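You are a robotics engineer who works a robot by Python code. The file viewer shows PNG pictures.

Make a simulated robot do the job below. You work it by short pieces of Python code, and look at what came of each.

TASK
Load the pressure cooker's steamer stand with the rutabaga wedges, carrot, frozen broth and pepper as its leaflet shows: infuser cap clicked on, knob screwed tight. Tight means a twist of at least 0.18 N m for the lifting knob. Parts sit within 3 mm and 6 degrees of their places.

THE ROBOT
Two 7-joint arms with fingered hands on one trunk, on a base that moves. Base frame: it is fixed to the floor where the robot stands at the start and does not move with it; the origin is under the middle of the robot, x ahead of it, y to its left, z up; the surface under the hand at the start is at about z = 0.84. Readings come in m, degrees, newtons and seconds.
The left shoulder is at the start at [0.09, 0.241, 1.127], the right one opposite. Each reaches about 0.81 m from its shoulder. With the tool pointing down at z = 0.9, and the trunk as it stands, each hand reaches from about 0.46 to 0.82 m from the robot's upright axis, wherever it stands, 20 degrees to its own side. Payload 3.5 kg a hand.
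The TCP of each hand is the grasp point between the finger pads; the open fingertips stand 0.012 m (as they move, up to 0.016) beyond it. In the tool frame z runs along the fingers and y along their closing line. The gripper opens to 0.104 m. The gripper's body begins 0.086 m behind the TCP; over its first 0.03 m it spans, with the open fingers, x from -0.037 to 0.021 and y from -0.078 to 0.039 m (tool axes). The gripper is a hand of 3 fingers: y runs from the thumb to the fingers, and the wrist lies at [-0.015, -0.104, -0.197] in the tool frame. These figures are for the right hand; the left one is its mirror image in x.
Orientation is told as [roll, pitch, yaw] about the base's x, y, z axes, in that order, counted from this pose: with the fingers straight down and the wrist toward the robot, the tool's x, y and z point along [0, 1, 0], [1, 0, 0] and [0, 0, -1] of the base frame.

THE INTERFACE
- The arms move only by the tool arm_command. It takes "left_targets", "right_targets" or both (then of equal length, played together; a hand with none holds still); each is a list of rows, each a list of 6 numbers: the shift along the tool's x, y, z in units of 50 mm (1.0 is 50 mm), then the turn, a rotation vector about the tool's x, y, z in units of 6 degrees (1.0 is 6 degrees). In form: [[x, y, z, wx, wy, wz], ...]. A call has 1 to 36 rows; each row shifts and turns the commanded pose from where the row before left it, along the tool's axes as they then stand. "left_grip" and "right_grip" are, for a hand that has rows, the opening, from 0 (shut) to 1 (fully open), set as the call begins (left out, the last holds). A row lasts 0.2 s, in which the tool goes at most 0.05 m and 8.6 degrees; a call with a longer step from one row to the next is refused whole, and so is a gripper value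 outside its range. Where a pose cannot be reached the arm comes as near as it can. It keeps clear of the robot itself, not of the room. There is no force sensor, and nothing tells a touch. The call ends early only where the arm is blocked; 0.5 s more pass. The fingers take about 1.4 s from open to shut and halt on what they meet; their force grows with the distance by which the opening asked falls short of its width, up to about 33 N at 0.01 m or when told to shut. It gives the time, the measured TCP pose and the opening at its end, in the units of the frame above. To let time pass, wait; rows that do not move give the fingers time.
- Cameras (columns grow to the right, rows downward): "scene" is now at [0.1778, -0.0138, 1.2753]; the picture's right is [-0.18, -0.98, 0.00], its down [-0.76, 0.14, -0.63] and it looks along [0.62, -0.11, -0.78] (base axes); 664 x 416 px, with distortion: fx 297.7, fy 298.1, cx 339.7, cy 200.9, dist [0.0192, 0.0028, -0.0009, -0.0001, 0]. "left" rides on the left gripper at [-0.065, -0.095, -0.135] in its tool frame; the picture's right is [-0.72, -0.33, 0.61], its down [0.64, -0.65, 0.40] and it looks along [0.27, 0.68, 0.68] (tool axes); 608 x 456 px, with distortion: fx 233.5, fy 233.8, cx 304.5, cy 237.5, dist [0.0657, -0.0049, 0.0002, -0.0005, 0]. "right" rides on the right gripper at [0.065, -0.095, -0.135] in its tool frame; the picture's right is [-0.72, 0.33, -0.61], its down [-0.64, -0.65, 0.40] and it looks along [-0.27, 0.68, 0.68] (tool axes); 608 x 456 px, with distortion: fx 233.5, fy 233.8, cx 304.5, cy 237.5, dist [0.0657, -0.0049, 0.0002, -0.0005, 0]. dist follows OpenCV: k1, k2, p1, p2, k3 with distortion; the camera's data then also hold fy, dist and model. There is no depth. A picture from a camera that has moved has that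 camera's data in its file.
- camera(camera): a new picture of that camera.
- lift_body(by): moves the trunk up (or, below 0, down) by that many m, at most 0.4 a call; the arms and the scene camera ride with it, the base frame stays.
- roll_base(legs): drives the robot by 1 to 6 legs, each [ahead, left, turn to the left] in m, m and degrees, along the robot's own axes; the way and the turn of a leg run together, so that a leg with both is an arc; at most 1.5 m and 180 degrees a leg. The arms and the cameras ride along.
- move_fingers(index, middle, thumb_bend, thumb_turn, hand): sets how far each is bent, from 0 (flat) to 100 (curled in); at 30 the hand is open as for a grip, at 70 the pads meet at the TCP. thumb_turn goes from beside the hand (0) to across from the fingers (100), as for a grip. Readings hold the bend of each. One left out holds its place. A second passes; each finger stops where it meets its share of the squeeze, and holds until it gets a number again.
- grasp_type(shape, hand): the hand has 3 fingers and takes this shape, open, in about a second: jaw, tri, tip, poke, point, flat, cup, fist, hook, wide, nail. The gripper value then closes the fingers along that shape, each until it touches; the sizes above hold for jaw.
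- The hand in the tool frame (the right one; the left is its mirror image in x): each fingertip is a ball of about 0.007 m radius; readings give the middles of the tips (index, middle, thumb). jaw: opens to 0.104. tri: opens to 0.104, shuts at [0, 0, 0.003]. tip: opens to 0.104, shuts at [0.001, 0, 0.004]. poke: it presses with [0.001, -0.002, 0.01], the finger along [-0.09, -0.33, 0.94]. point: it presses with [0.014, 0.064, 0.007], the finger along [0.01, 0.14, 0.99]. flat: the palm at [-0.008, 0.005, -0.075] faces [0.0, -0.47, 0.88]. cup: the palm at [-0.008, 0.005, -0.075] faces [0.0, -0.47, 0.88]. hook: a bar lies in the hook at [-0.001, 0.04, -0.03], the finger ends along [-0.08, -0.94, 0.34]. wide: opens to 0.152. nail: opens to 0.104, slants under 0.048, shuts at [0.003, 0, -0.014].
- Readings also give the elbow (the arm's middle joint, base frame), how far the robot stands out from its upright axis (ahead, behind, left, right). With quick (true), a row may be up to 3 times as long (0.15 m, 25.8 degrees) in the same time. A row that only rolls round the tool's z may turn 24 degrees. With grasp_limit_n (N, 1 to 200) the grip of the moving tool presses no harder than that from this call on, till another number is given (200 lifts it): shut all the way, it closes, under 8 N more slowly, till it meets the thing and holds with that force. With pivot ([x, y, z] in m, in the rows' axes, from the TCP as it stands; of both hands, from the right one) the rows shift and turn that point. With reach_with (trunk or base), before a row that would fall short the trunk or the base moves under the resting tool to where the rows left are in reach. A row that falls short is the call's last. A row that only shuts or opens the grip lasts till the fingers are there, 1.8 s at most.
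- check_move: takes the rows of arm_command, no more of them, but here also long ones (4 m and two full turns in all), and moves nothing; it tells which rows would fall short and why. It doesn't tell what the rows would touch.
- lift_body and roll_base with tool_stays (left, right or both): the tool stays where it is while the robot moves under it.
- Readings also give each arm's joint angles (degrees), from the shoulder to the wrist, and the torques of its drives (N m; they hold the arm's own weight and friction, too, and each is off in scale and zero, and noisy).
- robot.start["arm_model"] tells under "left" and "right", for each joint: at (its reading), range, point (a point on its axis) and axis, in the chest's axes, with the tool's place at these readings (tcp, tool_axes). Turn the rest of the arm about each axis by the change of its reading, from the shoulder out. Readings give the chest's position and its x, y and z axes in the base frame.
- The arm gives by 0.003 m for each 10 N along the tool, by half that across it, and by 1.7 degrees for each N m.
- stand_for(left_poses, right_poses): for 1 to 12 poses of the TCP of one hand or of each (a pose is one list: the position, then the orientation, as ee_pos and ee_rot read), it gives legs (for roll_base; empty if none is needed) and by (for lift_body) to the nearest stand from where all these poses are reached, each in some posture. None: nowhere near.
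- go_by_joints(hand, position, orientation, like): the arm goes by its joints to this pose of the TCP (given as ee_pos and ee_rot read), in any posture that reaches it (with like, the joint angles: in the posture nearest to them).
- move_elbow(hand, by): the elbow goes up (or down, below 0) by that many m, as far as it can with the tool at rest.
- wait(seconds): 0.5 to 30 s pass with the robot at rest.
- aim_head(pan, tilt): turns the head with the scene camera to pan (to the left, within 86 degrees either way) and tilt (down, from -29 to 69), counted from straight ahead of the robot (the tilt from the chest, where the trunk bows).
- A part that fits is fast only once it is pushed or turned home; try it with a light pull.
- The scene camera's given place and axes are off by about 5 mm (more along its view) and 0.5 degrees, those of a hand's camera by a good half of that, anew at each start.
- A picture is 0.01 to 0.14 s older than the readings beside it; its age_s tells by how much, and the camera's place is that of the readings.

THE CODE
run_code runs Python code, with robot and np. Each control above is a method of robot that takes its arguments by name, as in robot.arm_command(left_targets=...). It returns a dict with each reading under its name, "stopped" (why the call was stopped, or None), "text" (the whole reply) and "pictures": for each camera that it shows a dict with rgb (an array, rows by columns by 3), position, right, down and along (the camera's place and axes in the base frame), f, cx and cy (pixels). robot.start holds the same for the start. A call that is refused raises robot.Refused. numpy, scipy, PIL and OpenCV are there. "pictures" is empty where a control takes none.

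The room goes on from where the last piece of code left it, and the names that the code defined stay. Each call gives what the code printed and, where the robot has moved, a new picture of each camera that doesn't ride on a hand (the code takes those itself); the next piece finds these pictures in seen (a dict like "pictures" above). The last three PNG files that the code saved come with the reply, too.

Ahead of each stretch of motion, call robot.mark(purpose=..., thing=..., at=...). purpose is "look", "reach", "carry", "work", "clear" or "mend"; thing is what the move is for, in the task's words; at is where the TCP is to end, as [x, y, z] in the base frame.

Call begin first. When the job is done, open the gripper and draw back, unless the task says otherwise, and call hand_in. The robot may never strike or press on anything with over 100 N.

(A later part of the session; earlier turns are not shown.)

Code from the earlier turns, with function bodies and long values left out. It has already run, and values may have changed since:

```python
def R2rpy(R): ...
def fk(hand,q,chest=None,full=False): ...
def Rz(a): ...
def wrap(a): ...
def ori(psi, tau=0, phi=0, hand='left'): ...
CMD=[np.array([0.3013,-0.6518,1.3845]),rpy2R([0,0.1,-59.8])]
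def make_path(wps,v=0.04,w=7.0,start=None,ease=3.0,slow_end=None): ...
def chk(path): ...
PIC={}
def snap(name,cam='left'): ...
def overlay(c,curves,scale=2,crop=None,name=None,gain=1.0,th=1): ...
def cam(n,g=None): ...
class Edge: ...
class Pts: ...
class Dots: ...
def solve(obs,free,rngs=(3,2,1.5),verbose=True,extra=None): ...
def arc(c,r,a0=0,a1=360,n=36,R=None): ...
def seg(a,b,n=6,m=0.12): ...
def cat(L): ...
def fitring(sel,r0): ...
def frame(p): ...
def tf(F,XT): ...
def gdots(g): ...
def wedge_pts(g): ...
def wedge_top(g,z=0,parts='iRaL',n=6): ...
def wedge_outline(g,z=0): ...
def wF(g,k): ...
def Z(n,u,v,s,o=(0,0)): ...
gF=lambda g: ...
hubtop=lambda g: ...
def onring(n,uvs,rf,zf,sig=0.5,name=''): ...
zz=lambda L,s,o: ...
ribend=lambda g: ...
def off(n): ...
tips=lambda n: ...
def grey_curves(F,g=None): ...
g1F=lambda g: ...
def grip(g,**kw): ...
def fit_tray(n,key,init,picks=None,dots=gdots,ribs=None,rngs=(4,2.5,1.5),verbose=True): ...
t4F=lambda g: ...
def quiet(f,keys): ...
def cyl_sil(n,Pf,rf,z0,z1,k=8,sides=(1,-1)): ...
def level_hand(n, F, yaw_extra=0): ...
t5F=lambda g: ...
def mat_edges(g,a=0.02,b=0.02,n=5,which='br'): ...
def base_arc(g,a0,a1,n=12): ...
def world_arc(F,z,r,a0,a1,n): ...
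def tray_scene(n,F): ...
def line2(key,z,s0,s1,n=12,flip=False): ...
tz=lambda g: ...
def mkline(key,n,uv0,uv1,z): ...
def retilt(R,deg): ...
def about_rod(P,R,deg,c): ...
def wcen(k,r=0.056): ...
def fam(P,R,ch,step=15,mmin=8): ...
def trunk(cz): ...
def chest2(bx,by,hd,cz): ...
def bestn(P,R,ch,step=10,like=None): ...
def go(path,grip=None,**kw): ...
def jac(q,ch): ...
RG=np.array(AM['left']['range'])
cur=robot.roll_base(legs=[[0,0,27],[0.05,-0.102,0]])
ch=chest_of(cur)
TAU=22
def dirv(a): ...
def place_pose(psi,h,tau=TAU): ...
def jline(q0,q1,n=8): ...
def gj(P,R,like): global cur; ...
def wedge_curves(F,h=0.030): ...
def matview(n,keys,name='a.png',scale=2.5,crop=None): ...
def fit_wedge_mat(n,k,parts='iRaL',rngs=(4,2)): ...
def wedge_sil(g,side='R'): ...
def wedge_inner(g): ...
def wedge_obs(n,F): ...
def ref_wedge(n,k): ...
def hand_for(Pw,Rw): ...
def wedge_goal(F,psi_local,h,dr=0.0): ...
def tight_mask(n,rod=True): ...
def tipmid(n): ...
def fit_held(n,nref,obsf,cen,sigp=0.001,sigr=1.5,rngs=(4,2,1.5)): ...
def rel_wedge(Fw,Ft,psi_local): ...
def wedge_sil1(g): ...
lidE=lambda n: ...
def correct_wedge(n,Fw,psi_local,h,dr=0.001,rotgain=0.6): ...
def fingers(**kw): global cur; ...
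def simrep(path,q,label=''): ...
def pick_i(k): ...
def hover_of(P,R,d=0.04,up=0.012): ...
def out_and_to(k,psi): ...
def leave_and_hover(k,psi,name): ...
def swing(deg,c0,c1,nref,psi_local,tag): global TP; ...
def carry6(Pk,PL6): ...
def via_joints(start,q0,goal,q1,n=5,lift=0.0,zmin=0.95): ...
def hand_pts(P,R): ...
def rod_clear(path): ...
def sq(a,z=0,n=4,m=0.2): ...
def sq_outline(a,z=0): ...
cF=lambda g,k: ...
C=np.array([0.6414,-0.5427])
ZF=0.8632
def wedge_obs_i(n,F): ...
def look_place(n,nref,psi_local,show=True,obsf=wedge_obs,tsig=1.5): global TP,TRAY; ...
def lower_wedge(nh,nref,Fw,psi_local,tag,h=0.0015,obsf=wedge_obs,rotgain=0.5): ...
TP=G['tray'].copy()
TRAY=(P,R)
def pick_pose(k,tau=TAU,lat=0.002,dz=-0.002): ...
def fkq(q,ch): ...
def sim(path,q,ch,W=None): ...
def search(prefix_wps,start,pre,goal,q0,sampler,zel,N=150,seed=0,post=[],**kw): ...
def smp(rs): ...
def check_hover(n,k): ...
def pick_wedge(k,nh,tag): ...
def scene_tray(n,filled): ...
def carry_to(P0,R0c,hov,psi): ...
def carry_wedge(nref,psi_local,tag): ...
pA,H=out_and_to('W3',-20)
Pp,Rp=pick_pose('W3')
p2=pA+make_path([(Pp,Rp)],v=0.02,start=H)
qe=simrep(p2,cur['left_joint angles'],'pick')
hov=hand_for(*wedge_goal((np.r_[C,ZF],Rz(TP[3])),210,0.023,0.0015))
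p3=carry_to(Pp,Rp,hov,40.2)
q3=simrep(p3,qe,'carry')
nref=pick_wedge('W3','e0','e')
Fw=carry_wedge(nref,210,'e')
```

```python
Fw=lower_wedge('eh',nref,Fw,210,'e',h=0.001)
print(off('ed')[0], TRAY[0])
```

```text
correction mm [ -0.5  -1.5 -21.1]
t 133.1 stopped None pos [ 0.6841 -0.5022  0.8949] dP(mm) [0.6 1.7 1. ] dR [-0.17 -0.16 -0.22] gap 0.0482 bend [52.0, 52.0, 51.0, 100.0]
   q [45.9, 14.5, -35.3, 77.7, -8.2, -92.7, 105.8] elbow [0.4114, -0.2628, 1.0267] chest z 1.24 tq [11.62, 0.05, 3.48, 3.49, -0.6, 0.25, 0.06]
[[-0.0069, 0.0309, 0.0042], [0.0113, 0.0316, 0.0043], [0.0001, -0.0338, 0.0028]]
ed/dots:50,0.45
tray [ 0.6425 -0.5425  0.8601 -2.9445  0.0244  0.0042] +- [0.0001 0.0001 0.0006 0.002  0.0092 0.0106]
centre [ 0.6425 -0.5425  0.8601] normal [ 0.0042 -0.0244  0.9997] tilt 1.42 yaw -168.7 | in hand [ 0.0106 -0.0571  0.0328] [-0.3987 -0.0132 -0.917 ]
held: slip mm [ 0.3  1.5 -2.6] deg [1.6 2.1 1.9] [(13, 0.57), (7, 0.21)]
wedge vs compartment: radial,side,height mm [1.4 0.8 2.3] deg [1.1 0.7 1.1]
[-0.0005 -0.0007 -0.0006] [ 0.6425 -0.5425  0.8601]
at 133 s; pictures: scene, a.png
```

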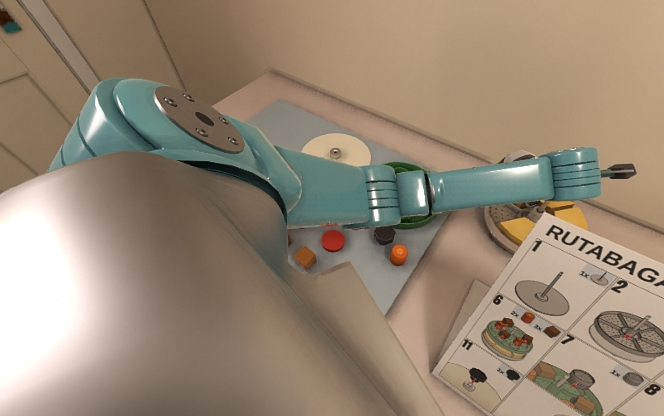

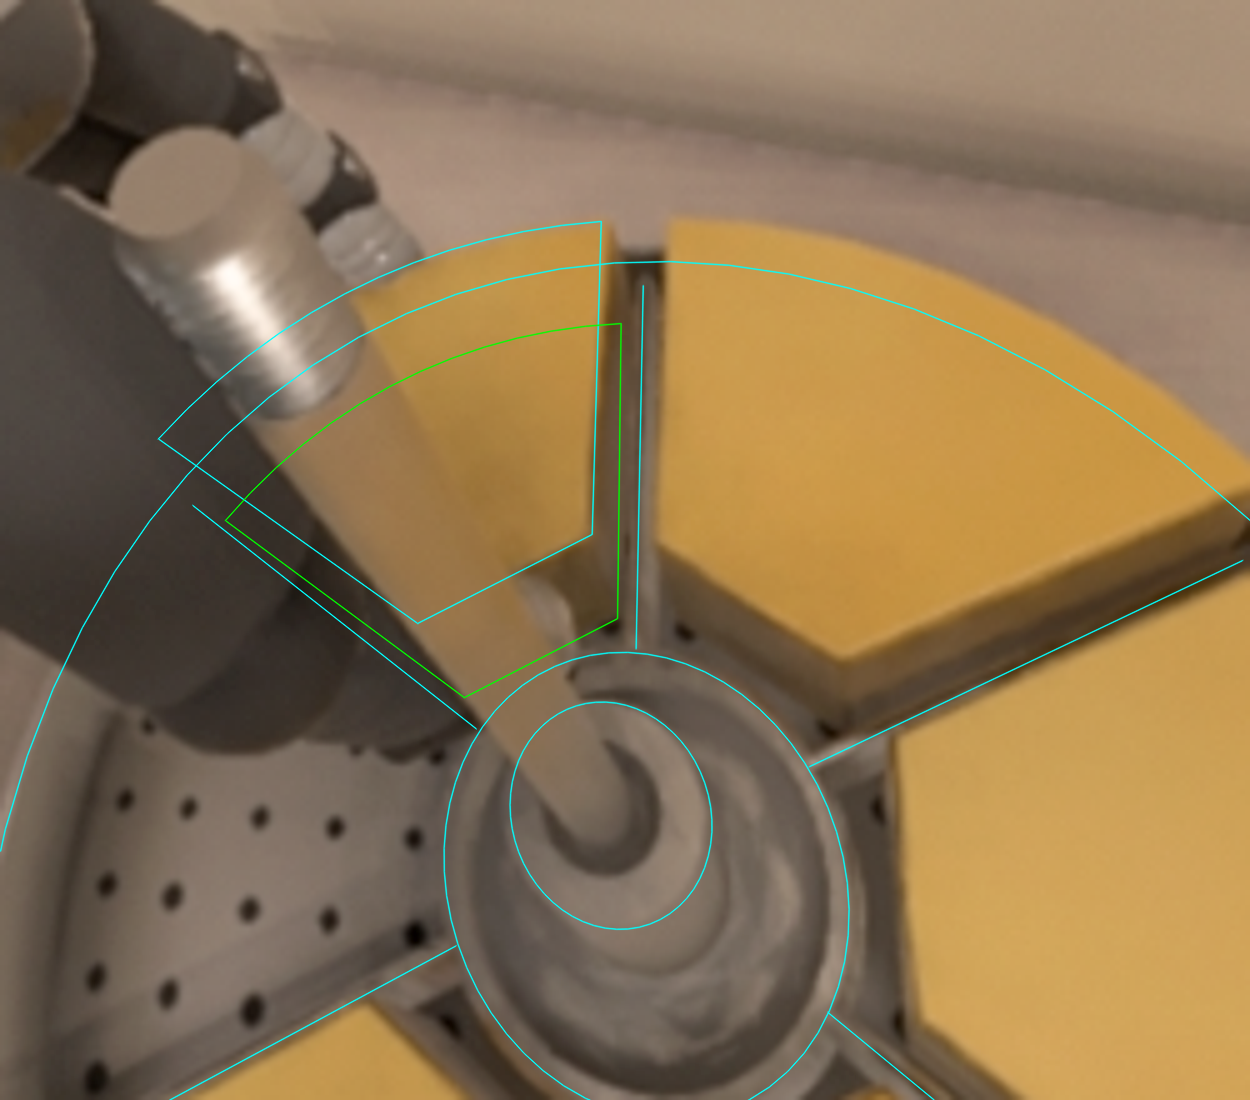

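```python
c0=np.r_[C,ZF]+np.array([0.0002,-0.0004,0]); c1=np.r_[C,ZF]+np.array([0.0001,-0.0003,0.0003])
Fw=swing(-61.5,c0,c1,nref,210,'e')
print(off('es')[0])
pA,H=out_and_to('W1',-20)
Pp,Rp=pick_pose('W1'); p2=pA+make_path([(Pp,Rp)],v=0.02,start=H); qe=simrep(p2,cur['left_joint angles'],'pick'); print(fk('left',qe,ch,True)[2][3])
hov=hand_for(*wedge_goal((np.r_[C,ZF],Rz(TP[3])),270,0.023,0.0015))
p3=carry_to(Pp,Rp,hov,40.2); q3=simrep(p3,qe,'carry'); print(fk('left',q3,ch,True)[2][3])
```

```text
swing 13 rows end [ 53.  25. -39.  67.  38. -54.  43.] margin 22 (j6) err 0.000 arm-leaflet 0.108 hand-leaflet 0.202 elbow zmin 1.03 elbow r 0.39 min|j6| 54
t 136.1 stopped None pos [ 0.696  -0.5611  0.8937] dP(mm) [ 0.  -0.  -0.2] dR [ 0.12 -0.16 -0.02] gap 0.0482 bend [52.0, 52.0, 51.0, 100.0]
   q [52.8, 25.3, -39.2, 67.1, 37.5, -54.5, 43.3] elbow [0.4494, -0.2259, 1.0616] chest z 1.2398 tq [13.17, 1.91, 5.13, 3.78, 0.11, 0.82, 0.0]
[[-0.0069, 0.0309, 0.0042], [0.0093, 0.0314, 0.0037], [0.0001, -0.0338, 0.0028]]
es/dots:46,0.51
tray [ 0.642  -0.5439  0.86   -4.0094  0.025   0.0016] +- [0.0001 0.0001 0.0006 0.0022 0.0089 0.0125]
centre [ 0.642  -0.5439  0.86  ] normal [ 0.0016 -0.0249  0.9997] tilt 1.43 yaw -229.7 | in hand [ 0.0105 -0.0563  0.033 ] [-0.3963  0.0102 -0.9181]
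held: slip mm [ 1.1 -0.1 -2.8] deg [1.6 0.3 1.5] [(13, 0.56), (8, 0.53)]
wedge vs compartment: radial,side,height mm [ 0.3 -0.4  3.5] deg [ 0.  -0.3  0.6]
[ 0.0003 -0.     -0.0006]
pick 33 rows end [  70.  109. -142.   60.   37.   52.   89.] margin 5 (j3) err 0.003 arm-leaflet 0.179 hand-leaflet 0.193 elbow zmin 1.06 elbow r 0.44 min|j6| 1
[0.2954 0.0882 1.2512]
carry 23 rows end [ 72.  30. -80.  81.  29. -90. 133.] margin 8 (j3) err 0.000 arm-leaflet 0.116 hand-leaflet 0.196 elbow zmin 1.13 elbow r 0.46 min|j6| 2
[ 0.4869 -0.2318  1.1306]
at 136 s; pictures: scene, a.png
```

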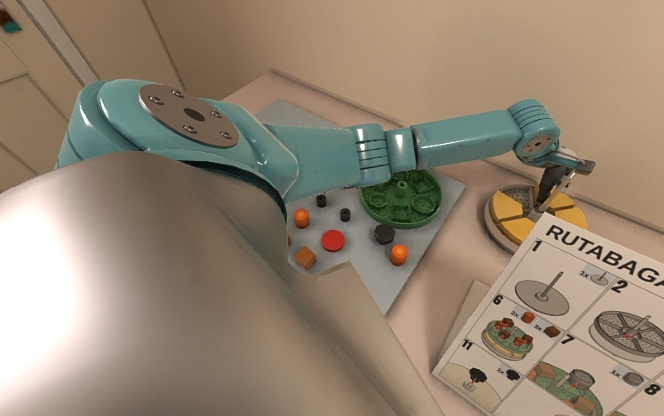

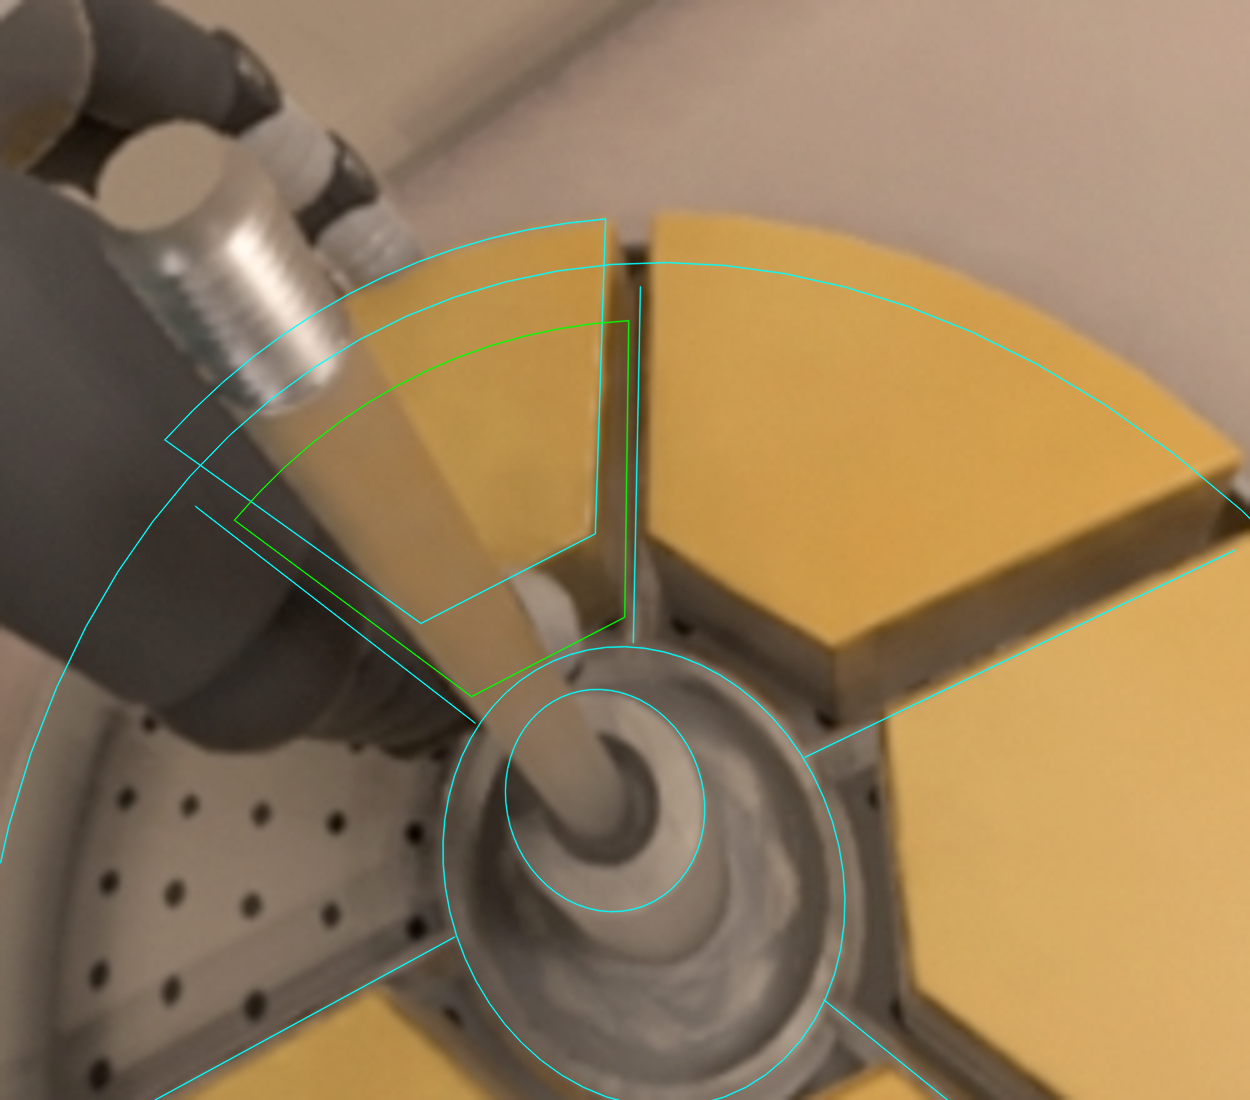

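```python
P0,R0c=CMD[0].copy(),CMD[1].copy(); H=hover_of(*pick_pose('W1')); print(H[0],R2rpy(H[1])); fam(*pick_pose('W1'),ch,15,8)
first=make_path([(P0+[0,0,0.026],R0c)],v=0.012,ease=2)[:-1]
def smp2(rs):
    return [(np.array([rs.uniform(0.58,0.72),rs.uniform(-0.40,-0.28),rs.uniform(0.955,0.97)]),ori(rs.uniform(-35,0),rs.uniform(10,30),rs.uniform(0,20))),
            (np.array([rs.uniform(0.50,0.64),rs.uniform(-0.15,0.02),rs.uniform(0.955,0.965)]),ori(rs.uniform(-30,5),rs.uniform(10,35),rs.uniform(0,25)))]
pA=search([(P0+[0,0,0.026],R0c),(P0+dirv(50)*0.05+[0,0,0.055],R0c)],first[-1],first,H,cur['left_joint angles'],smp2,1.08,N=120,v=0.042,ease=2.5)
Pp,Rp=pick_pose('W1'); p2=pA+make_path([(Pp,Rp)],v=0.02,start=H); qe=simrep(p2,cur['left_joint angles'],'pick'); print(fk('left',qe,ch,True)[2][3])
p3=carry_to(Pp,Rp,hov,40.2); q3=simrep(p3,qe,'carry'); print(fk('left',q3,ch,True)[2][3])
```

```text
[0.5045 0.1845 0.9285] [-22.       0.      -1.0308]
  D 0.531
    11 [-55.  45.  63.  60. 117. -61. -45.] [0.2  0.08 1.13]
    11 [-55.  45.  63.  60. -63.  61. 135.] [0.2  0.08 1.13]
    12 [ 125.  135. -117.   60.  117.  -61.  -45.] [0.2  0.08 1.13]
    12 [ 125.  135. -117.   60.  -63.   61.  135.] [0.2  0.08 1.13]
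    16 [ 116.  131. -123.   60.  133.  -55.  -50.] [0.2  0.09 1.16]
    16 [ 116.  131. -123.   60.  -47.   55.  130.] [0.2  0.09 1.16]
    13 [ 107.  127. -129.   60.  150.  -50.  -58.] [0.21 0.1  1.19]
    18 [ 107.  127. -129.   60.  -30.   50.  122.] [0.21 0.1  1.19]
    12 [  98.  122. -134.   60.  -11.   48.  113.] [0.23 0.1  1.21]
    8 [  87.  117. -139.   60.    9.   47.  102.] [0.26 0.1  1.23]
    13 [  40.  100. -133.   60. -118.  -61. -100.] [0.34 0.07 1.25]
    13 [  40.  100. -133.   60.   62.   61.   80.] [0.34 0.07 1.25]
    44 [  -4.   97. -103.   60. -104.  -68. -104.] [0.37 0.06 1.24]
    44 [  -4.   97. -103.   60.   76.   68.   76.] [0.37 0.06 1.24]
    25 [ 118.   82.  122.   60.  -91.  -76. -105.] [0.39 0.04 1.23]
    25 [118.  82. 122.  60.  89.  76.  75.] [0.39 0.04 1.23]
    8 [  87.   77.  139.   60.  -78.  -84. -104.] [0.41 0.02 1.21]
    8 [ 87.  77. 139.  60. 102.  84.  76.] [0.41 0.02 1.21]
    10 [  47.   61.  137.   60.  -38. -103.  -92.] [ 0.41 -0.01  1.12]
    10 [ 47.  61. 137.  60. 142. 103.  88.] [ 0.41 -0.01  1.12]
    8 [  38.   56.  132.   60.  -23. -107.  -85.] [ 0.4  -0.02  1.1 ]
    11 [   1.   42.  106.   60.   37. -103.  -54.] [ 0.3  -0.    1.03]
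    11 [   1.   42.  106.   60. -143.  103.  126.] [ 0.3  -0.    1.03]
    17 [ -8.  40.  99.  60.  51. -98. -48.] [0.28 0.01 1.03]
    17 [  -8.   40.   99.   60. -129.   98.  132.] [0.28 0.01 1.03]
    23 [-18.  39.  92.  60.  64. -91. -44.] [0.25 0.03 1.04]
    23 [ -18.   39.   92.   60. -116.   91.  136.] [0.25 0.03 1.04]
    30 [-27.  40.  85.  60.  77. -84. -42.] [0.23 0.04 1.06]
    30 [ -27.   40.   85.   60. -103.   84.  138.] [0.23 0.04 1.06]
    29 [-36.  41.  77.  60.  90. -76. -41.] [0.21 0.06 1.08]
    29 [-36.  41.  77.  60. -90.  76. 139.] [0.21 0.06 1.08]
    20 [-45.  43.  70.  60. 103. -69. -42.] [0.2  0.07 1.1 ]
    20 [-45.  43.  70.  60. -77.  69. 138.] [0.2  0.07 1.1 ]
    9 [ 135.  137. -110.   60.  103.  -69.  -42.] [0.2  0.07 1.1 ]
    9 [ 135.  137. -110.   60.  -77.   69.  138.] [0.2  0.07 1.1 ]
Traceback (most recent call last):
  File "code89", line 6, in <module>
    pA=search([(P0+[0,0,0.026],R0c),(P0+dirv(50)*0.05+[0,0,0.055],R0c)],first[-1],first,H,cur['left_joint angles'],smp2,1.08,N=120,v=0.042,ease=2.5)
  File "code73", line 11, in search
    return res[0][5]
           ~~~^^^
IndexError: list index out of range
at 136 s; pictures: none, as the robot has not moved
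```

```python
def trace(p,q0,st=2):
    Q=sim(p,q0,ch)
    for i in list(range(0,len(p),st))+[len(p)-1]:
        f=fkq(Q[i],ch); print(i,np.round(p[i][0],3),np.round(R2rpy(p[i][1])),np.round(Q[i]),'E',np.round(f[2][3],2),'err %.3f'%np.linalg.norm(f[0]-p[i][0]))
    return Q
pA,H=out_and_to('W1',-20); Q=trace(pA,cur['left_joint angles'])
print(RG.T)
```

```text
0 [ 0.696 -0.561  0.896] [-22.   0. -20.] [ 53.  25. -39.  67.  38. -55.  43.] E [ 0.45 -0.23  1.06] err 0.000
2 [ 0.696 -0.561  0.911] [-22.   0. -20.] [ 54.  26. -39.  69.  38. -57.  44.] E [ 0.45 -0.22  1.07] err 0.000
4 [ 0.697 -0.56   0.925] [-22.   0. -20.] [ 55.  27. -39.  71.  38. -59.  44.] E [ 0.46 -0.22  1.07] err 0.000
6 [ 0.728 -0.516  0.95 ] [-22.   0. -20.] [ 56.  32. -36.  70.  45. -60.  38.] E [ 0.47 -0.2   1.09] err 0.000
8 [ 0.717 -0.438  0.96 ] [-22.   0. -18.] [ 47.  45. -31.  85.  49. -63.  42.] E [ 0.45 -0.12  1.08] err 0.000
10 [ 0.699 -0.36   0.965] [-22.   0. -14.] [ 34.  58. -23.  97.  54. -60.  48.] E [ 0.43 -0.05  1.1 ] err 0.000
12 [ 0.671 -0.285  0.965] [-22.   0. -11.] [ 11.  76. -12. 107.  61. -47.  55.] E [0.39 0.02 1.16] err 0.000
14 [ 0.628 -0.218  0.964] [-22.   0.  -9.] [ 14. 107. -42. 116.  49. -15.  88.] E [0.38 0.04 1.31] err 0.000
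16 [ 0.583 -0.152  0.962] [-22.   0.  -7.] [ 35. 116. -72. 121.  34.  -7.  98.] E [0.32 0.06 1.33] err 0.000
18 [ 0.554 -0.078  0.959] [-22.   0.  -5.] [ 44. 123. -88. 118.  29.   5.  97.] E [0.28 0.07 1.35] err 0.000
20 [ 0.533 -0.001  0.953] [-22.   0.  -4.] [ 47. 126. -99. 108.  28.  18.  94.] E [0.26 0.08 1.35] err 0.000
22 [0.516 0.076 0.944] [-22.   0.  -2.] [  50.  124. -109.   93.   28.   32.   93.] E [0.26 0.08 1.34] err 0.000
24 [0.506 0.153 0.933] [-22.   0.  -1.] [  55.  118. -121.   72.   29.   47.   94.] E [0.27 0.09 1.3 ] err 0.000
26 [0.505 0.184 0.928] [-22.   0.  -1.] [  60.  113. -129.   60.   31.   55.   95.] E [0.29 0.09 1.28] err 0.000
26 [0.505 0.184 0.928] [-22.   0.  -1.] [  60.  113. -129.   60.   31.   55.   95.] E [0.29 0.09 1.28] err 0.000
[[ -66.  -23. -147.    2. -164. -115. -172.]
 [ 170.  147.  147.  144.  164.  115.  172.]]
at 136 s; pictures: none, as the robot has not moved
```

```python
def smp2(rs):
    return [(np.array([rs.uniform(0.62,0.76),rs.uniform(-0.40,-0.26),rs.uniform(0.945,0.97)]),ori(rs.uniform(-50,10),rs.uniform(0,45),rs.uniform(-10,35))),
            (np.array([rs.uniform(0.54,0.72),rs.uniform(-0.15,0.05),rs.uniform(0.94,0.965)]),ori(rs.uniform(-40,20),rs.uniform(0,45),rs.uniform(-5,35)))]
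pA=search([(P0+[0,0,0.026],R0c),(P0+dirv(50)*0.05+[0,0,0.055],R0c)],first[-1],first,H,cur['left_joint angles'],smp2,1.08,N=400,v=0.042,ease=2.5)
Q=trace(pA,cur['left_joint angles'])
Pp,Rp=pick_pose('W1'); p2=pA+make_path([(Pp,Rp)],v=0.02,start=H); qe=simrep(p2,cur['left_joint angles'],'pick'); print(fk('left',qe,ch,True)[2][3])
p3=carry_to(Pp,Rp,hov,40.2); q3=simrep(p3,qe,'carry'); print(fk('left',q3,ch,True)[2][3])
```

```text
37.3 27 19 1.114 14 [([0.7, -0.3, 0.97], [-35.0, -8.0, -41.0]), ([0.66, 0.0, 0.95], [-18.0, 2.0, -31.0])] [-47.  44.  80.  60.  99. -76. -38.]
37.3 27 19 1.114 14 [([0.72, -0.3, 0.95], [-38.0, -0.0, -10.0]), ([0.68, -0.02, 0.96], [-7.0, -7.0, -23.0])] [-47.  44.  80.  60.  99. -76. -38.]
37.9 27 18 1.116 13 [([0.68, -0.3, 0.97], [-42.0, -6.0, -36.0]), ([0.59, 0.04, 0.96], [-30.0, 1.0, -28.0])] [-48.  44.  79.  60. 100. -75. -38.]
40.2 27 15 1.124 13 [([0.71, -0.33, 0.95], [-39.0, 5.0, -15.0]), ([0.68, -0.01, 0.96], [-15.0, -22.0, -28.0])] [-50.  45.  77.  60. 104. -73. -39.]
0 [ 0.696 -0.561  0.896] [-22.   0. -20.] [ 53.  25. -39.  67.  38. -55.  43.] E [ 0.45 -0.23  1.06] err 0.000
2 [ 0.696 -0.561  0.911] [-22.   0. -20.] [ 54.  26. -39.  69.  38. -57.  44.] E [ 0.45 -0.22  1.07] err 0.000
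4 [ 0.698 -0.56   0.925] [-22.   0. -20.] [ 55.  27. -39.  71.  39. -59.  44.] E [ 0.46 -0.22  1.07] err 0.000
6 [ 0.728 -0.515  0.95 ] [-22.  -0. -20.] [ 56.  32. -36.  70.  46. -60.  38.] E [ 0.47 -0.2   1.09] err 0.000
8 [ 0.721 -0.434  0.961] [-26.  -2. -27.] [ 47.  45. -28.  79.  64. -57.  24.] E [ 0.45 -0.12  1.09] err 0.000
10 [ 0.71  -0.353  0.965] [-32.  -6. -36.] [ 36.  54. -17.  76.  90. -57.  -3.] E [ 0.43 -0.06  1.09] err 0.000
12 [ 0.7   -0.272  0.966] [-34.  -7. -40.] [ 26.  60.  -7.  71. 105. -63. -20.] E [ 0.41 -0.03  1.1 ] err 0.000
14 [ 0.691 -0.19   0.964] [-29.  -4. -38.] [ 10.  68.   3.  72. 110. -63. -24.] E [0.39 0.01 1.13] err 0.000
16 [ 0.681 -0.109  0.96 ] [-26.  -2. -35.] [ -8.  72.  19.  68. 113. -66. -31.] E [0.37 0.04 1.15] err 0.000
18 [ 0.667 -0.029  0.956] [-21.   1. -33.] [-20.  71.  35.  62. 109. -71. -36.] E [0.35 0.05 1.15] err 0.000
20 [0.639 0.048 0.95 ] [-19.   1. -26.] [-30.  66.  52.  59. 103. -75. -39.] E [0.32 0.06 1.14] err 0.000
22 [0.589 0.112 0.941] [-20.   1. -16.] [-39.  57.  67.  59. 100. -76. -39.] E [0.27 0.07 1.13] err 0.000
24 [0.53  0.164 0.932] [-21.   0.  -5.] [-45.  48.  77.  61.  99. -76. -38.] E [0.22 0.08 1.12] err 0.000
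26 [0.505 0.184 0.928] [-22.   0.  -1.] [-47.  44.  80.  60.  99. -76. -38.] E [0.2  0.08 1.11] err 0.000
26 [0.505 0.184 0.928] [-22.   0.  -1.] [-47.  44.  80.  60.  99. -76. -38.] E [0.2  0.08 1.11] err 0.000
pick 33 rows end [-42.  42.  73.  60.  97. -72. -41.] margin 19 (j1) err 0.000 arm-leaflet 0.179 hand-leaflet 0.193 elbow zmin 1.06 elbow r 0.44 min|j6| 54
[0.2028 0.065  1.0908]
carry 23 rows end [ 49.  18. -40.  81.  -2. -96. 108.] margin 14 (j6) err 0.000 arm-leaflet 0.105 hand-leaflet 0.196 elbow zmin 1.04 elbow r 0.41 min|j6| 60
[ 0.429  -0.2549  1.0401]
at 136 s; pictures: none, as the robot has not moved
```

```python
def smp2(rs):
    return [(np.array([rs.uniform(0.70,0.75),rs.uniform(-0.33,-0.27),0.96]),ori(rs.uniform(-32,-20),rs.uniform(22,32),0)),
            (np.array([rs.uniform(0.62,0.68),rs.uniform(-0.03,0.04),0.95]),ori(rs.uniform(-28,-15),rs.uniform(18,28),0))]
try:
    pA=search([(P0+[0,0,0.026],R0c),(P0+dirv(50)*0.05+[0,0,0.055],R0c)],first[-1],first,H,cur['left_joint angles'],smp2,1.11,N=100,v=0.042,ease=2.5)
except IndexError: print('keep the searched one')
qe=simrep(pA,cur['left_joint angles'],'toW1'); assert qe[1]<60
t_=chk(pA); assert 'every row is in reach' in t_
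robot.mark(purpose='clear',thing='rutabaga wedge',at=list(map(float,CMD[0]+[0,0,0.03])))
fingers(index=43,middle=43); snap('er')
overlay(cam('er'),grey_curves(TRAY)+tips('er'),5,(230,200,480,420),'b.png',gain=1.2)
robot.mark(purpose='reach',thing='rutabaga wedge',at=list(map(float,pick_pose('W1')[0])))
go(pA); snap('f0'); snap('f0s','scene'); tight_mask('f0',rod=False)
check_hover('f0','W1'); matview('f0',['W1'])
```

```text
28.3 27 19 1.114 14 [([0.71, -0.33, 0.96], [-30.0, 0.0, -26.0]), ([0.64, -0.01, 0.95], [-19.0, 0.0, -27.0])] [-47.  44.  80.  60.  99. -76. -38.]
28.3 27 19 1.114 14 [([0.71, -0.28, 0.96], [-31.0, 0.0, -27.0]), ([0.63, 0.02, 0.95], [-19.0, 0.0, -22.0])] [-47.  44.  80.  60.  99. -76. -38.]
28.3 27 19 1.114 13 [([0.71, -0.3, 0.96], [-31.0, 0.0, -28.0]), ([0.67, 0.02, 0.95], [-19.0, 0.0, -16.0])] [-47.  44.  80.  60.  99. -76. -38.]
28.5 27 18 1.115 13 [([0.71, -0.28, 0.96], [-32.0, 0.0, -32.0]), ([0.64, -0.01, 0.95], [-20.0, 0.0, -28.0])] [-47.  44.  79.  60.  99. -76. -38.]
toW1 27 rows end [-47.  44.  80.  60.  99. -76. -38.] margin 19 (j1) err 0.000 arm-leaflet 0.179 hand-leaflet 0.193 elbow zmin 1.06 elbow r 0.44 min|j6| 49
27 rows; every row is in reach | left fingertips at the last pose, as now bent (base frame): [[0.535, 0.177, 0.927], [0.535, 0.192, 0.921], [0.47, 0.185, 0.926]]
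t 137.0 stopped None pos [ 0.6959 -0.561   0.8941] dP(mm) [-0.1  0.1  0.2] dR [ 0.12 -0.16 -0.02] gap 0.0606 bend [44.0, 43.0, 48.0, 100.0]
   q [52.7, 25.4, -39.2, 67.1, 37.6, -54.5, 43.3] elbow [0.4494, -0.2259, 1.0616] chest z 1.2398 tq [13.21, 1.74, 4.57, 2.94, 0.04, 0.66, -0.02]
[[-0.0062, 0.041, 0.004], [0.0115, 0.0421, 0.0034], [-0.0012, -0.0342, 0.003]]
t 142.8 stopped None pos [0.5054 0.1859 0.9288] dP(mm) [0.9 1.4 0.3] dR [-0.   -0.2   0.03] gap 0.0613 bend [43.0, 43.0, 48.0, 100.0]
   q [-46.1, 44.4, 79.9, 60.0, 98.3, -76.4, -38.3] elbow [0.2053, 0.0767, 1.1132] chest z 1.2397 tq [-4.14, 7.88, 5.43, 2.33, 0.68, 0.19, -0.02]
W1 shift mm [ 0.6 -0.5] 51 0.17
at 143 s; pictures: scene, b.png, a.png
```

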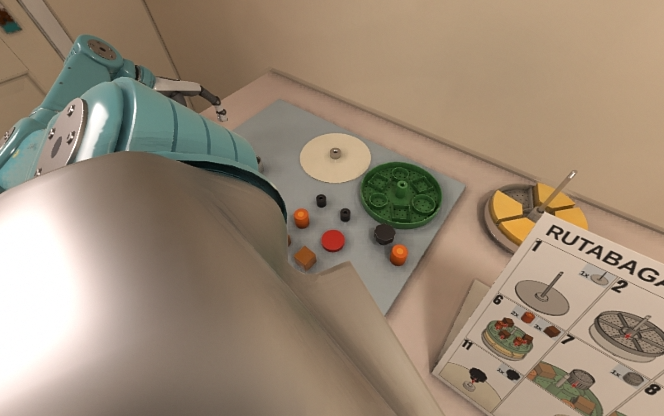

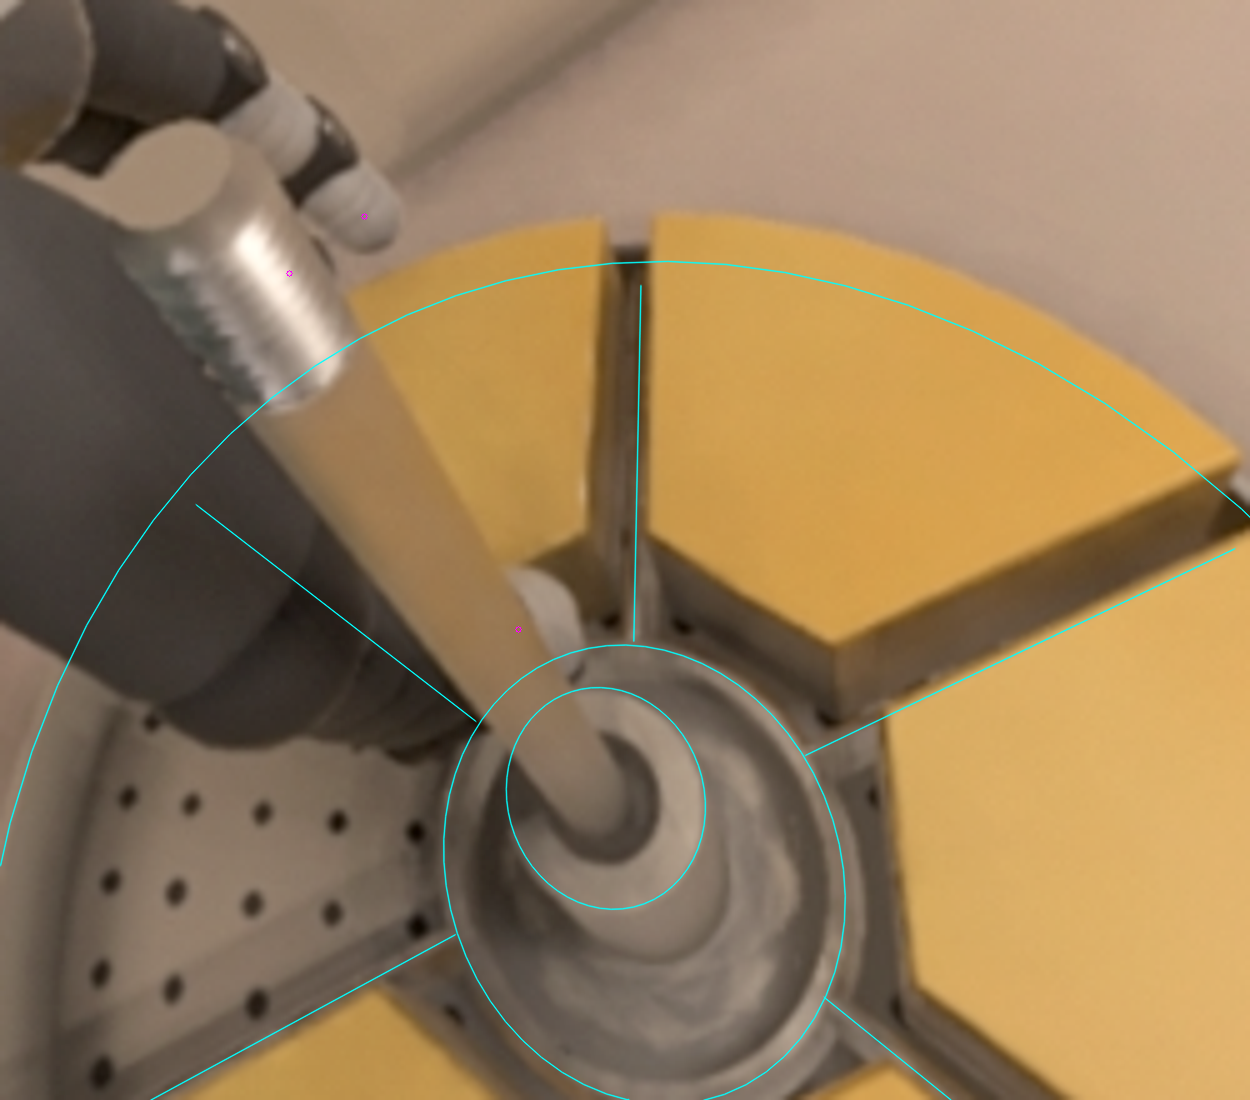

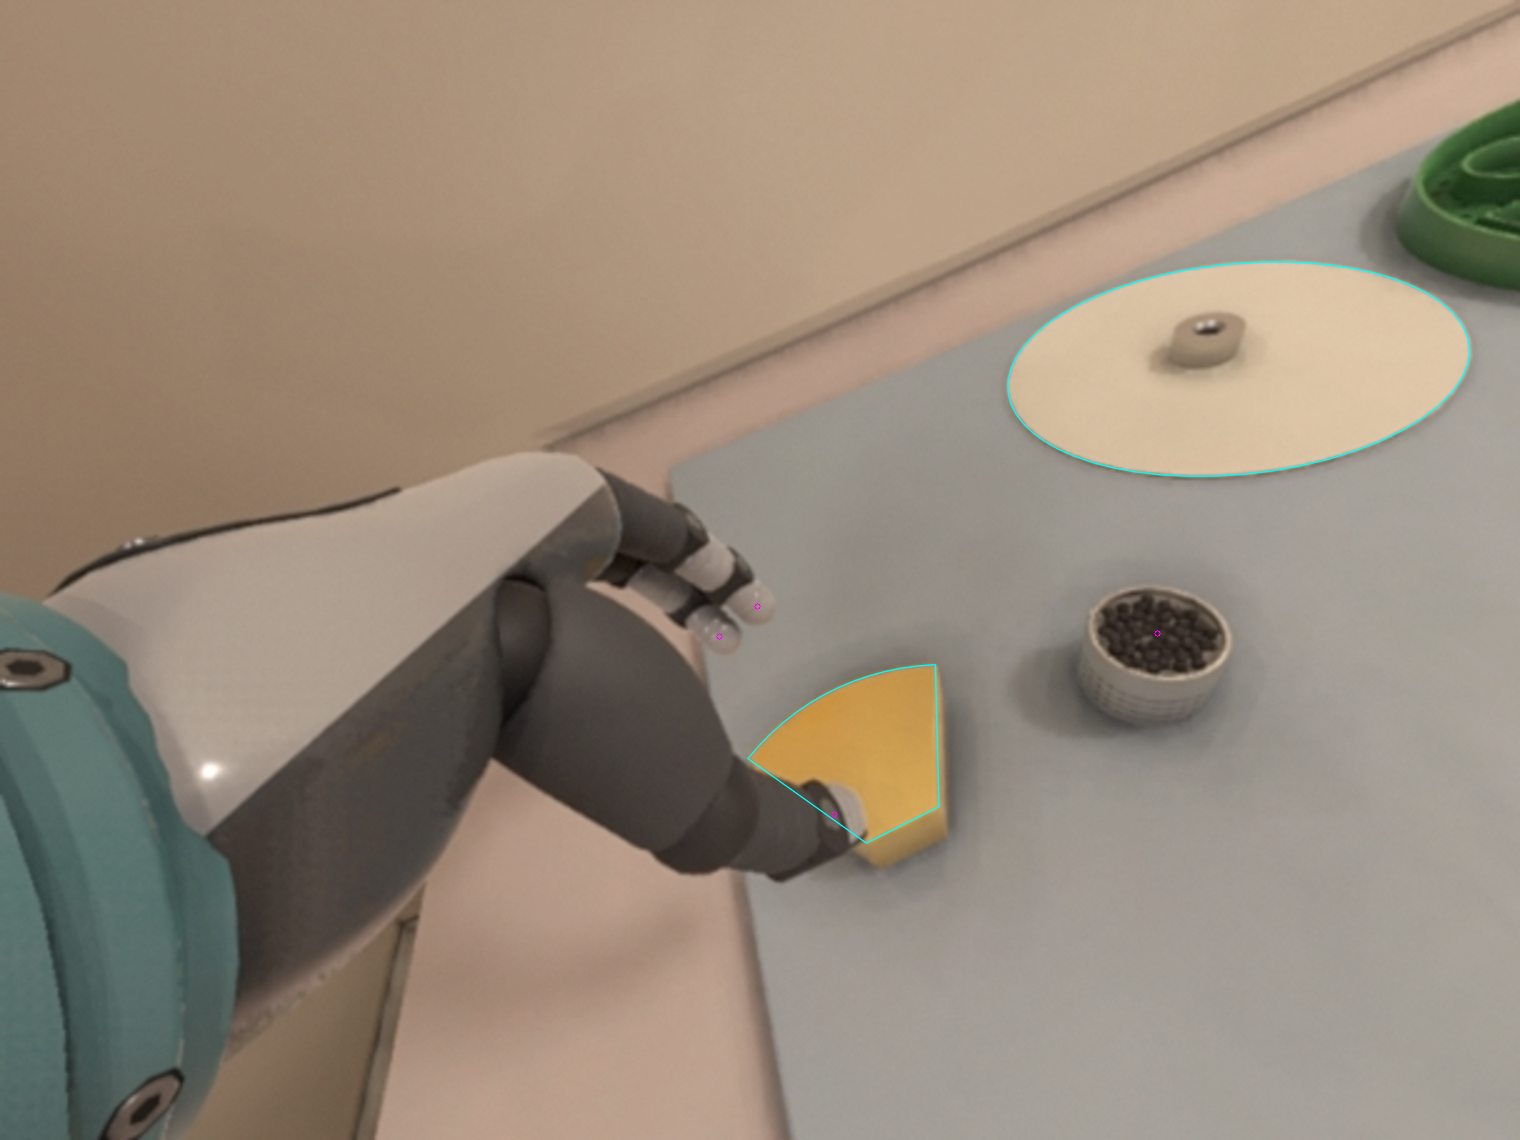

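```python
nref=pick_wedge('W1','f0','f')
Ft=(np.r_[C,ZF],Rz(TP[3])); psi=wrap(np.degrees(TP[3])+270)
hov=hand_for(*wedge_goal(Ft,270,0.036,0.002))
P0,R0c=CMD[0].copy(),CMD[1].copy(); a0=R2rpy(R0c)[2]
p=make_path([(P0+[0.002,-0.002,0.05],R0c),([0.61,-0.09,0.965],ori(a0*0.75+psi*0.25,TAU)),([0.69,-0.32,0.968],ori(a0*0.3+psi*0.7,TAU)),(hov[0]+dirv(psi+35)*0.04+[0,0,0.028],hov[1]),hov],v=0.04,w=6)
qe=simrep(p,cur['left_joint angles'],'carry'); assert qe[1]<50
robot.mark(purpose='carry',thing='rutabaga wedge',at=list(map(float,hov[0]-[0,0,0.034])))
go(p); snap('fh'); print(cur['left_fingertips']); TP[:3]=[*C,ZF]
Fw=look_place('fh',nref,270)
```

```text
t 144.2 stopped None pos [0.5051 0.1692 0.8798] dP(mm) [0.4 0.6 0.5] dR [-0.12  0.1   0.12] gap 0.073 bend [42.0, 42.0, 41.0, 99.0]
   q [-40.7, 41.3, 73.7, 60.3, 95.9, -72.3, -40.1] elbow [0.2022, 0.063, 1.0859] chest z 1.2397 tq [-4.18, 8.58, 5.62, 2.25, 0.63, 0.23, -0.03]
grasp offset mm [ 0.3  0.6 -0.3] n 28 rms 0.14
t 145.9 stopped None pos [0.5052 0.1693 0.88  ] dP(mm) [0.5 0.7 0.7] dR [-0.12  0.1   0.12] gap 0.0481 bend [53.0, 53.0, 50.0, 100.0]
   q [-40.7, 41.3, 73.7, 60.3, 96.0, -72.3, -40.1] elbow [0.2022, 0.063, 1.0859] chest z 1.2397 tq [-4.03, 8.52, 5.74, 2.41, 0.72, 0.05, -0.01]
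[[-0.0058, 0.0291, 0.0039], [0.0109, 0.0296, 0.0044], [-0.0002, -0.0348, 0.0033]]
fg/sil:26,0.43 fg/in:7,0.81
W1 [ 0.4467  0.1686 -0.0224] +- [0.0001 0.0002 0.0034]
in hand: centre [-0.0019 -0.0021 -0.0009]
carry 23 rows end [ 51.  19. -41.  81.  -0. -98. 109.] margin 13 (j6) err 0.000 arm-leaflet 0.103 hand-leaflet 0.197 elbow zmin 1.05 elbow r 0.41 min|j6| 59
t 151.1 stopped None pos [ 0.6857 -0.5026  0.9277] dP(mm) [-0.6  0.2  0.4] dR [0.   0.12 0.14] gap 0.0478 bend [53.0, 53.0, 50.0, 100.0]
   q [50.4, 17.7, -38.9, 81.0, -2.3, -97.9, 106.9] elbow [0.4309, -0.2583, 1.0432] chest z 1.2381 tq [13.04, 0.23, 4.5, 3.94, -0.64, 0.33, 0.03]
[[-0.0058, 0.0291, 0.0039], [0.0107, 0.0291, 0.0042], [0.0011, -0.0361, 0.0038]]
fh/dots:24,0.44
tray [ 0.6421 -0.5427  0.8617 -4.0241 -0.0079  0.0086] +- [0.0001 0.0001 0.0005 0.0022 0.0126 0.0093]
centre [ 0.6421 -0.5427  0.8617] normal [0.0086 0.0079 0.9999] tilt 0.67 yaw -230.6 | in hand [ 0.0235 -0.0589  0.0622] [-0.3754  0.0048 -0.9268]
held: slip mm [ 0.9  1.5 -2.2] deg [-1.   0.9 -0.3] [(26, 0.25), (6, 0.71)]
wedge vs compartment: radial,side,height mm [ 1.   2.4 36.4] deg [-0.   0.8  0.6]
at 151 s; pictures: scene, a.png
```

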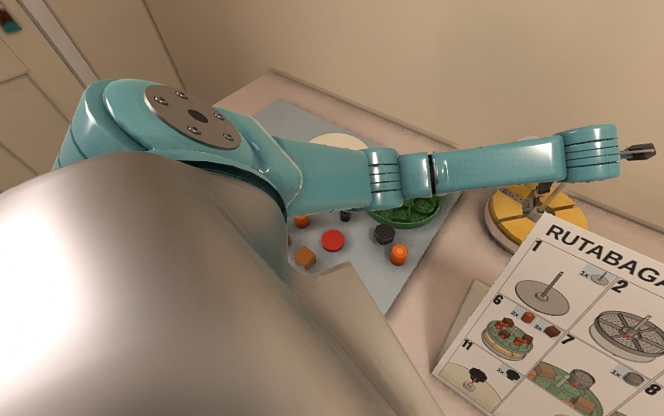

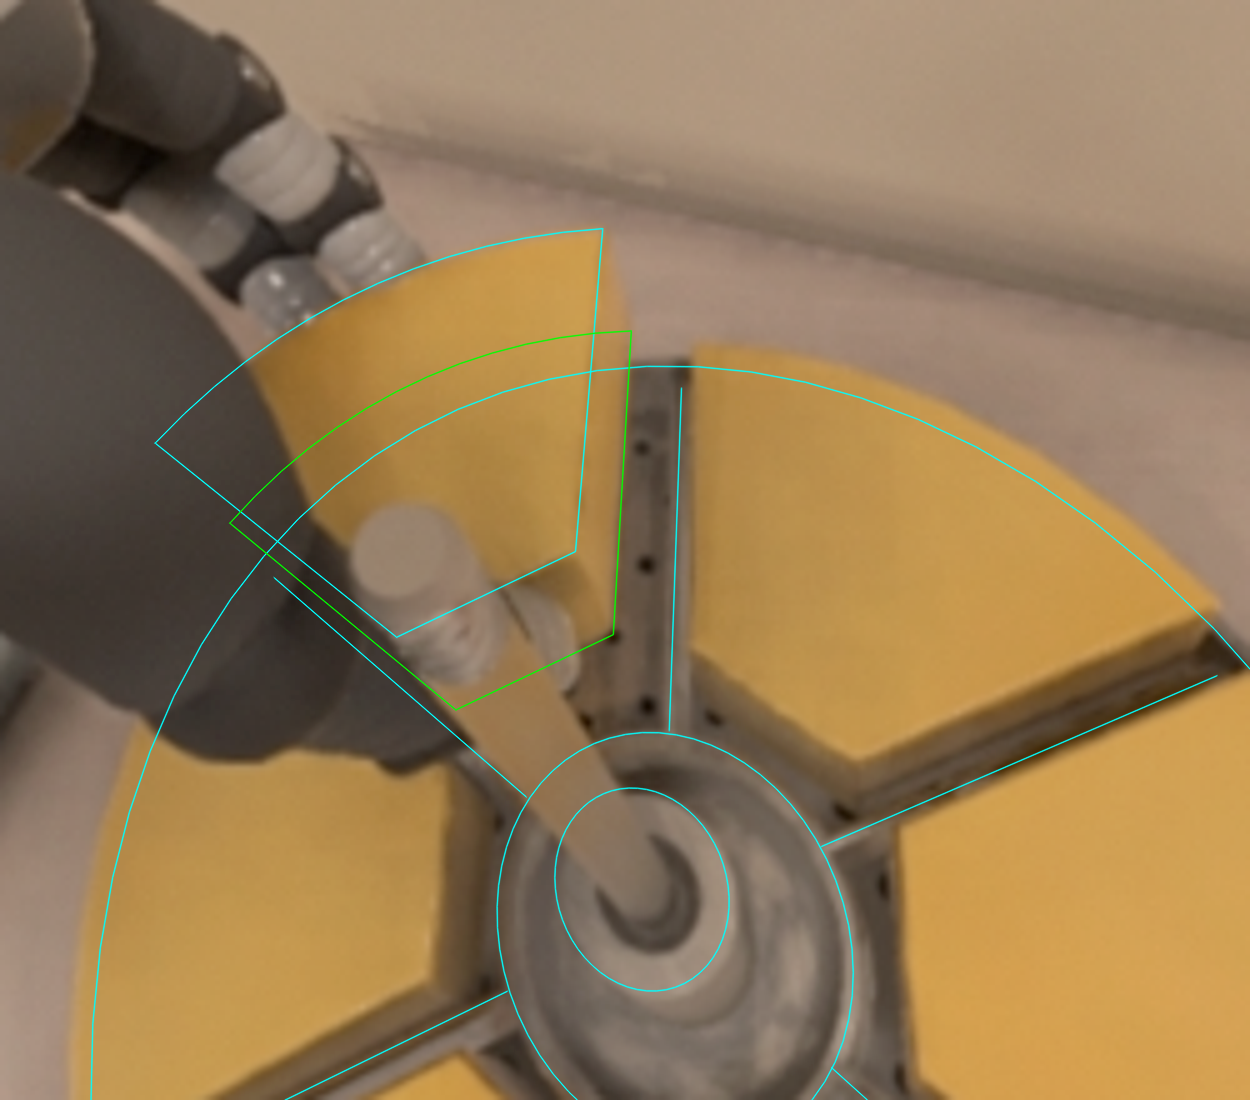

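```python
Fw=lower_wedge('fh',nref,Fw,270,'f',h=0.001)
print(off('fd')[0], TRAY[0])
```

```text
correction mm [  1.1  -2.2 -35.4]
t 153.0 stopped None pos [ 0.6862 -0.5062  0.8925] dP(mm) [-1.2 -1.2  0.6] dR [ 0.06 -0.1  -0.16] gap 0.0476 bend [53.0, 53.0, 50.0, 100.0]
   q [48.1, 16.6, -39.9, 76.6, -4.5, -92.2, 108.8] elbow [0.4238, -0.2595, 1.0359] chest z 1.2382 tq [11.25, -0.16, 3.95, 3.28, -0.43, 0.11, 0.04]
[[-0.0058, 0.0291, 0.0039], [0.0107, 0.0291, 0.0042], [0.0004, -0.0347, 0.0034]]
fd/dots:14,0.54
tray [ 0.6418 -0.5436  0.8644 -4.0242  0.0303  0.0107] +- [0.0001 0.0002 0.0006 0.0035 0.0168 0.0115]
centre [ 0.6418 -0.5436  0.8644] normal [ 0.0107 -0.0303  0.9995] tilt 1.84 yaw -230.6 | in hand [ 0.0106 -0.0592  0.0255] [-0.4052 -0.008  -0.9142]
held: slip mm [ 0.   1.  -2.2] deg [0.4 1.8 2.5] [(14, 0.62), (6, 0.2)]
wedge vs compartment: radial,side,height mm [ 1.4  0.8 -3.2] deg [-0.3  1.3  2.8]
[ 0.0006  0.0003 -0.0003] [ 0.6418 -0.5436  0.8644]
at 153 s; pictures: scene, a.png
```

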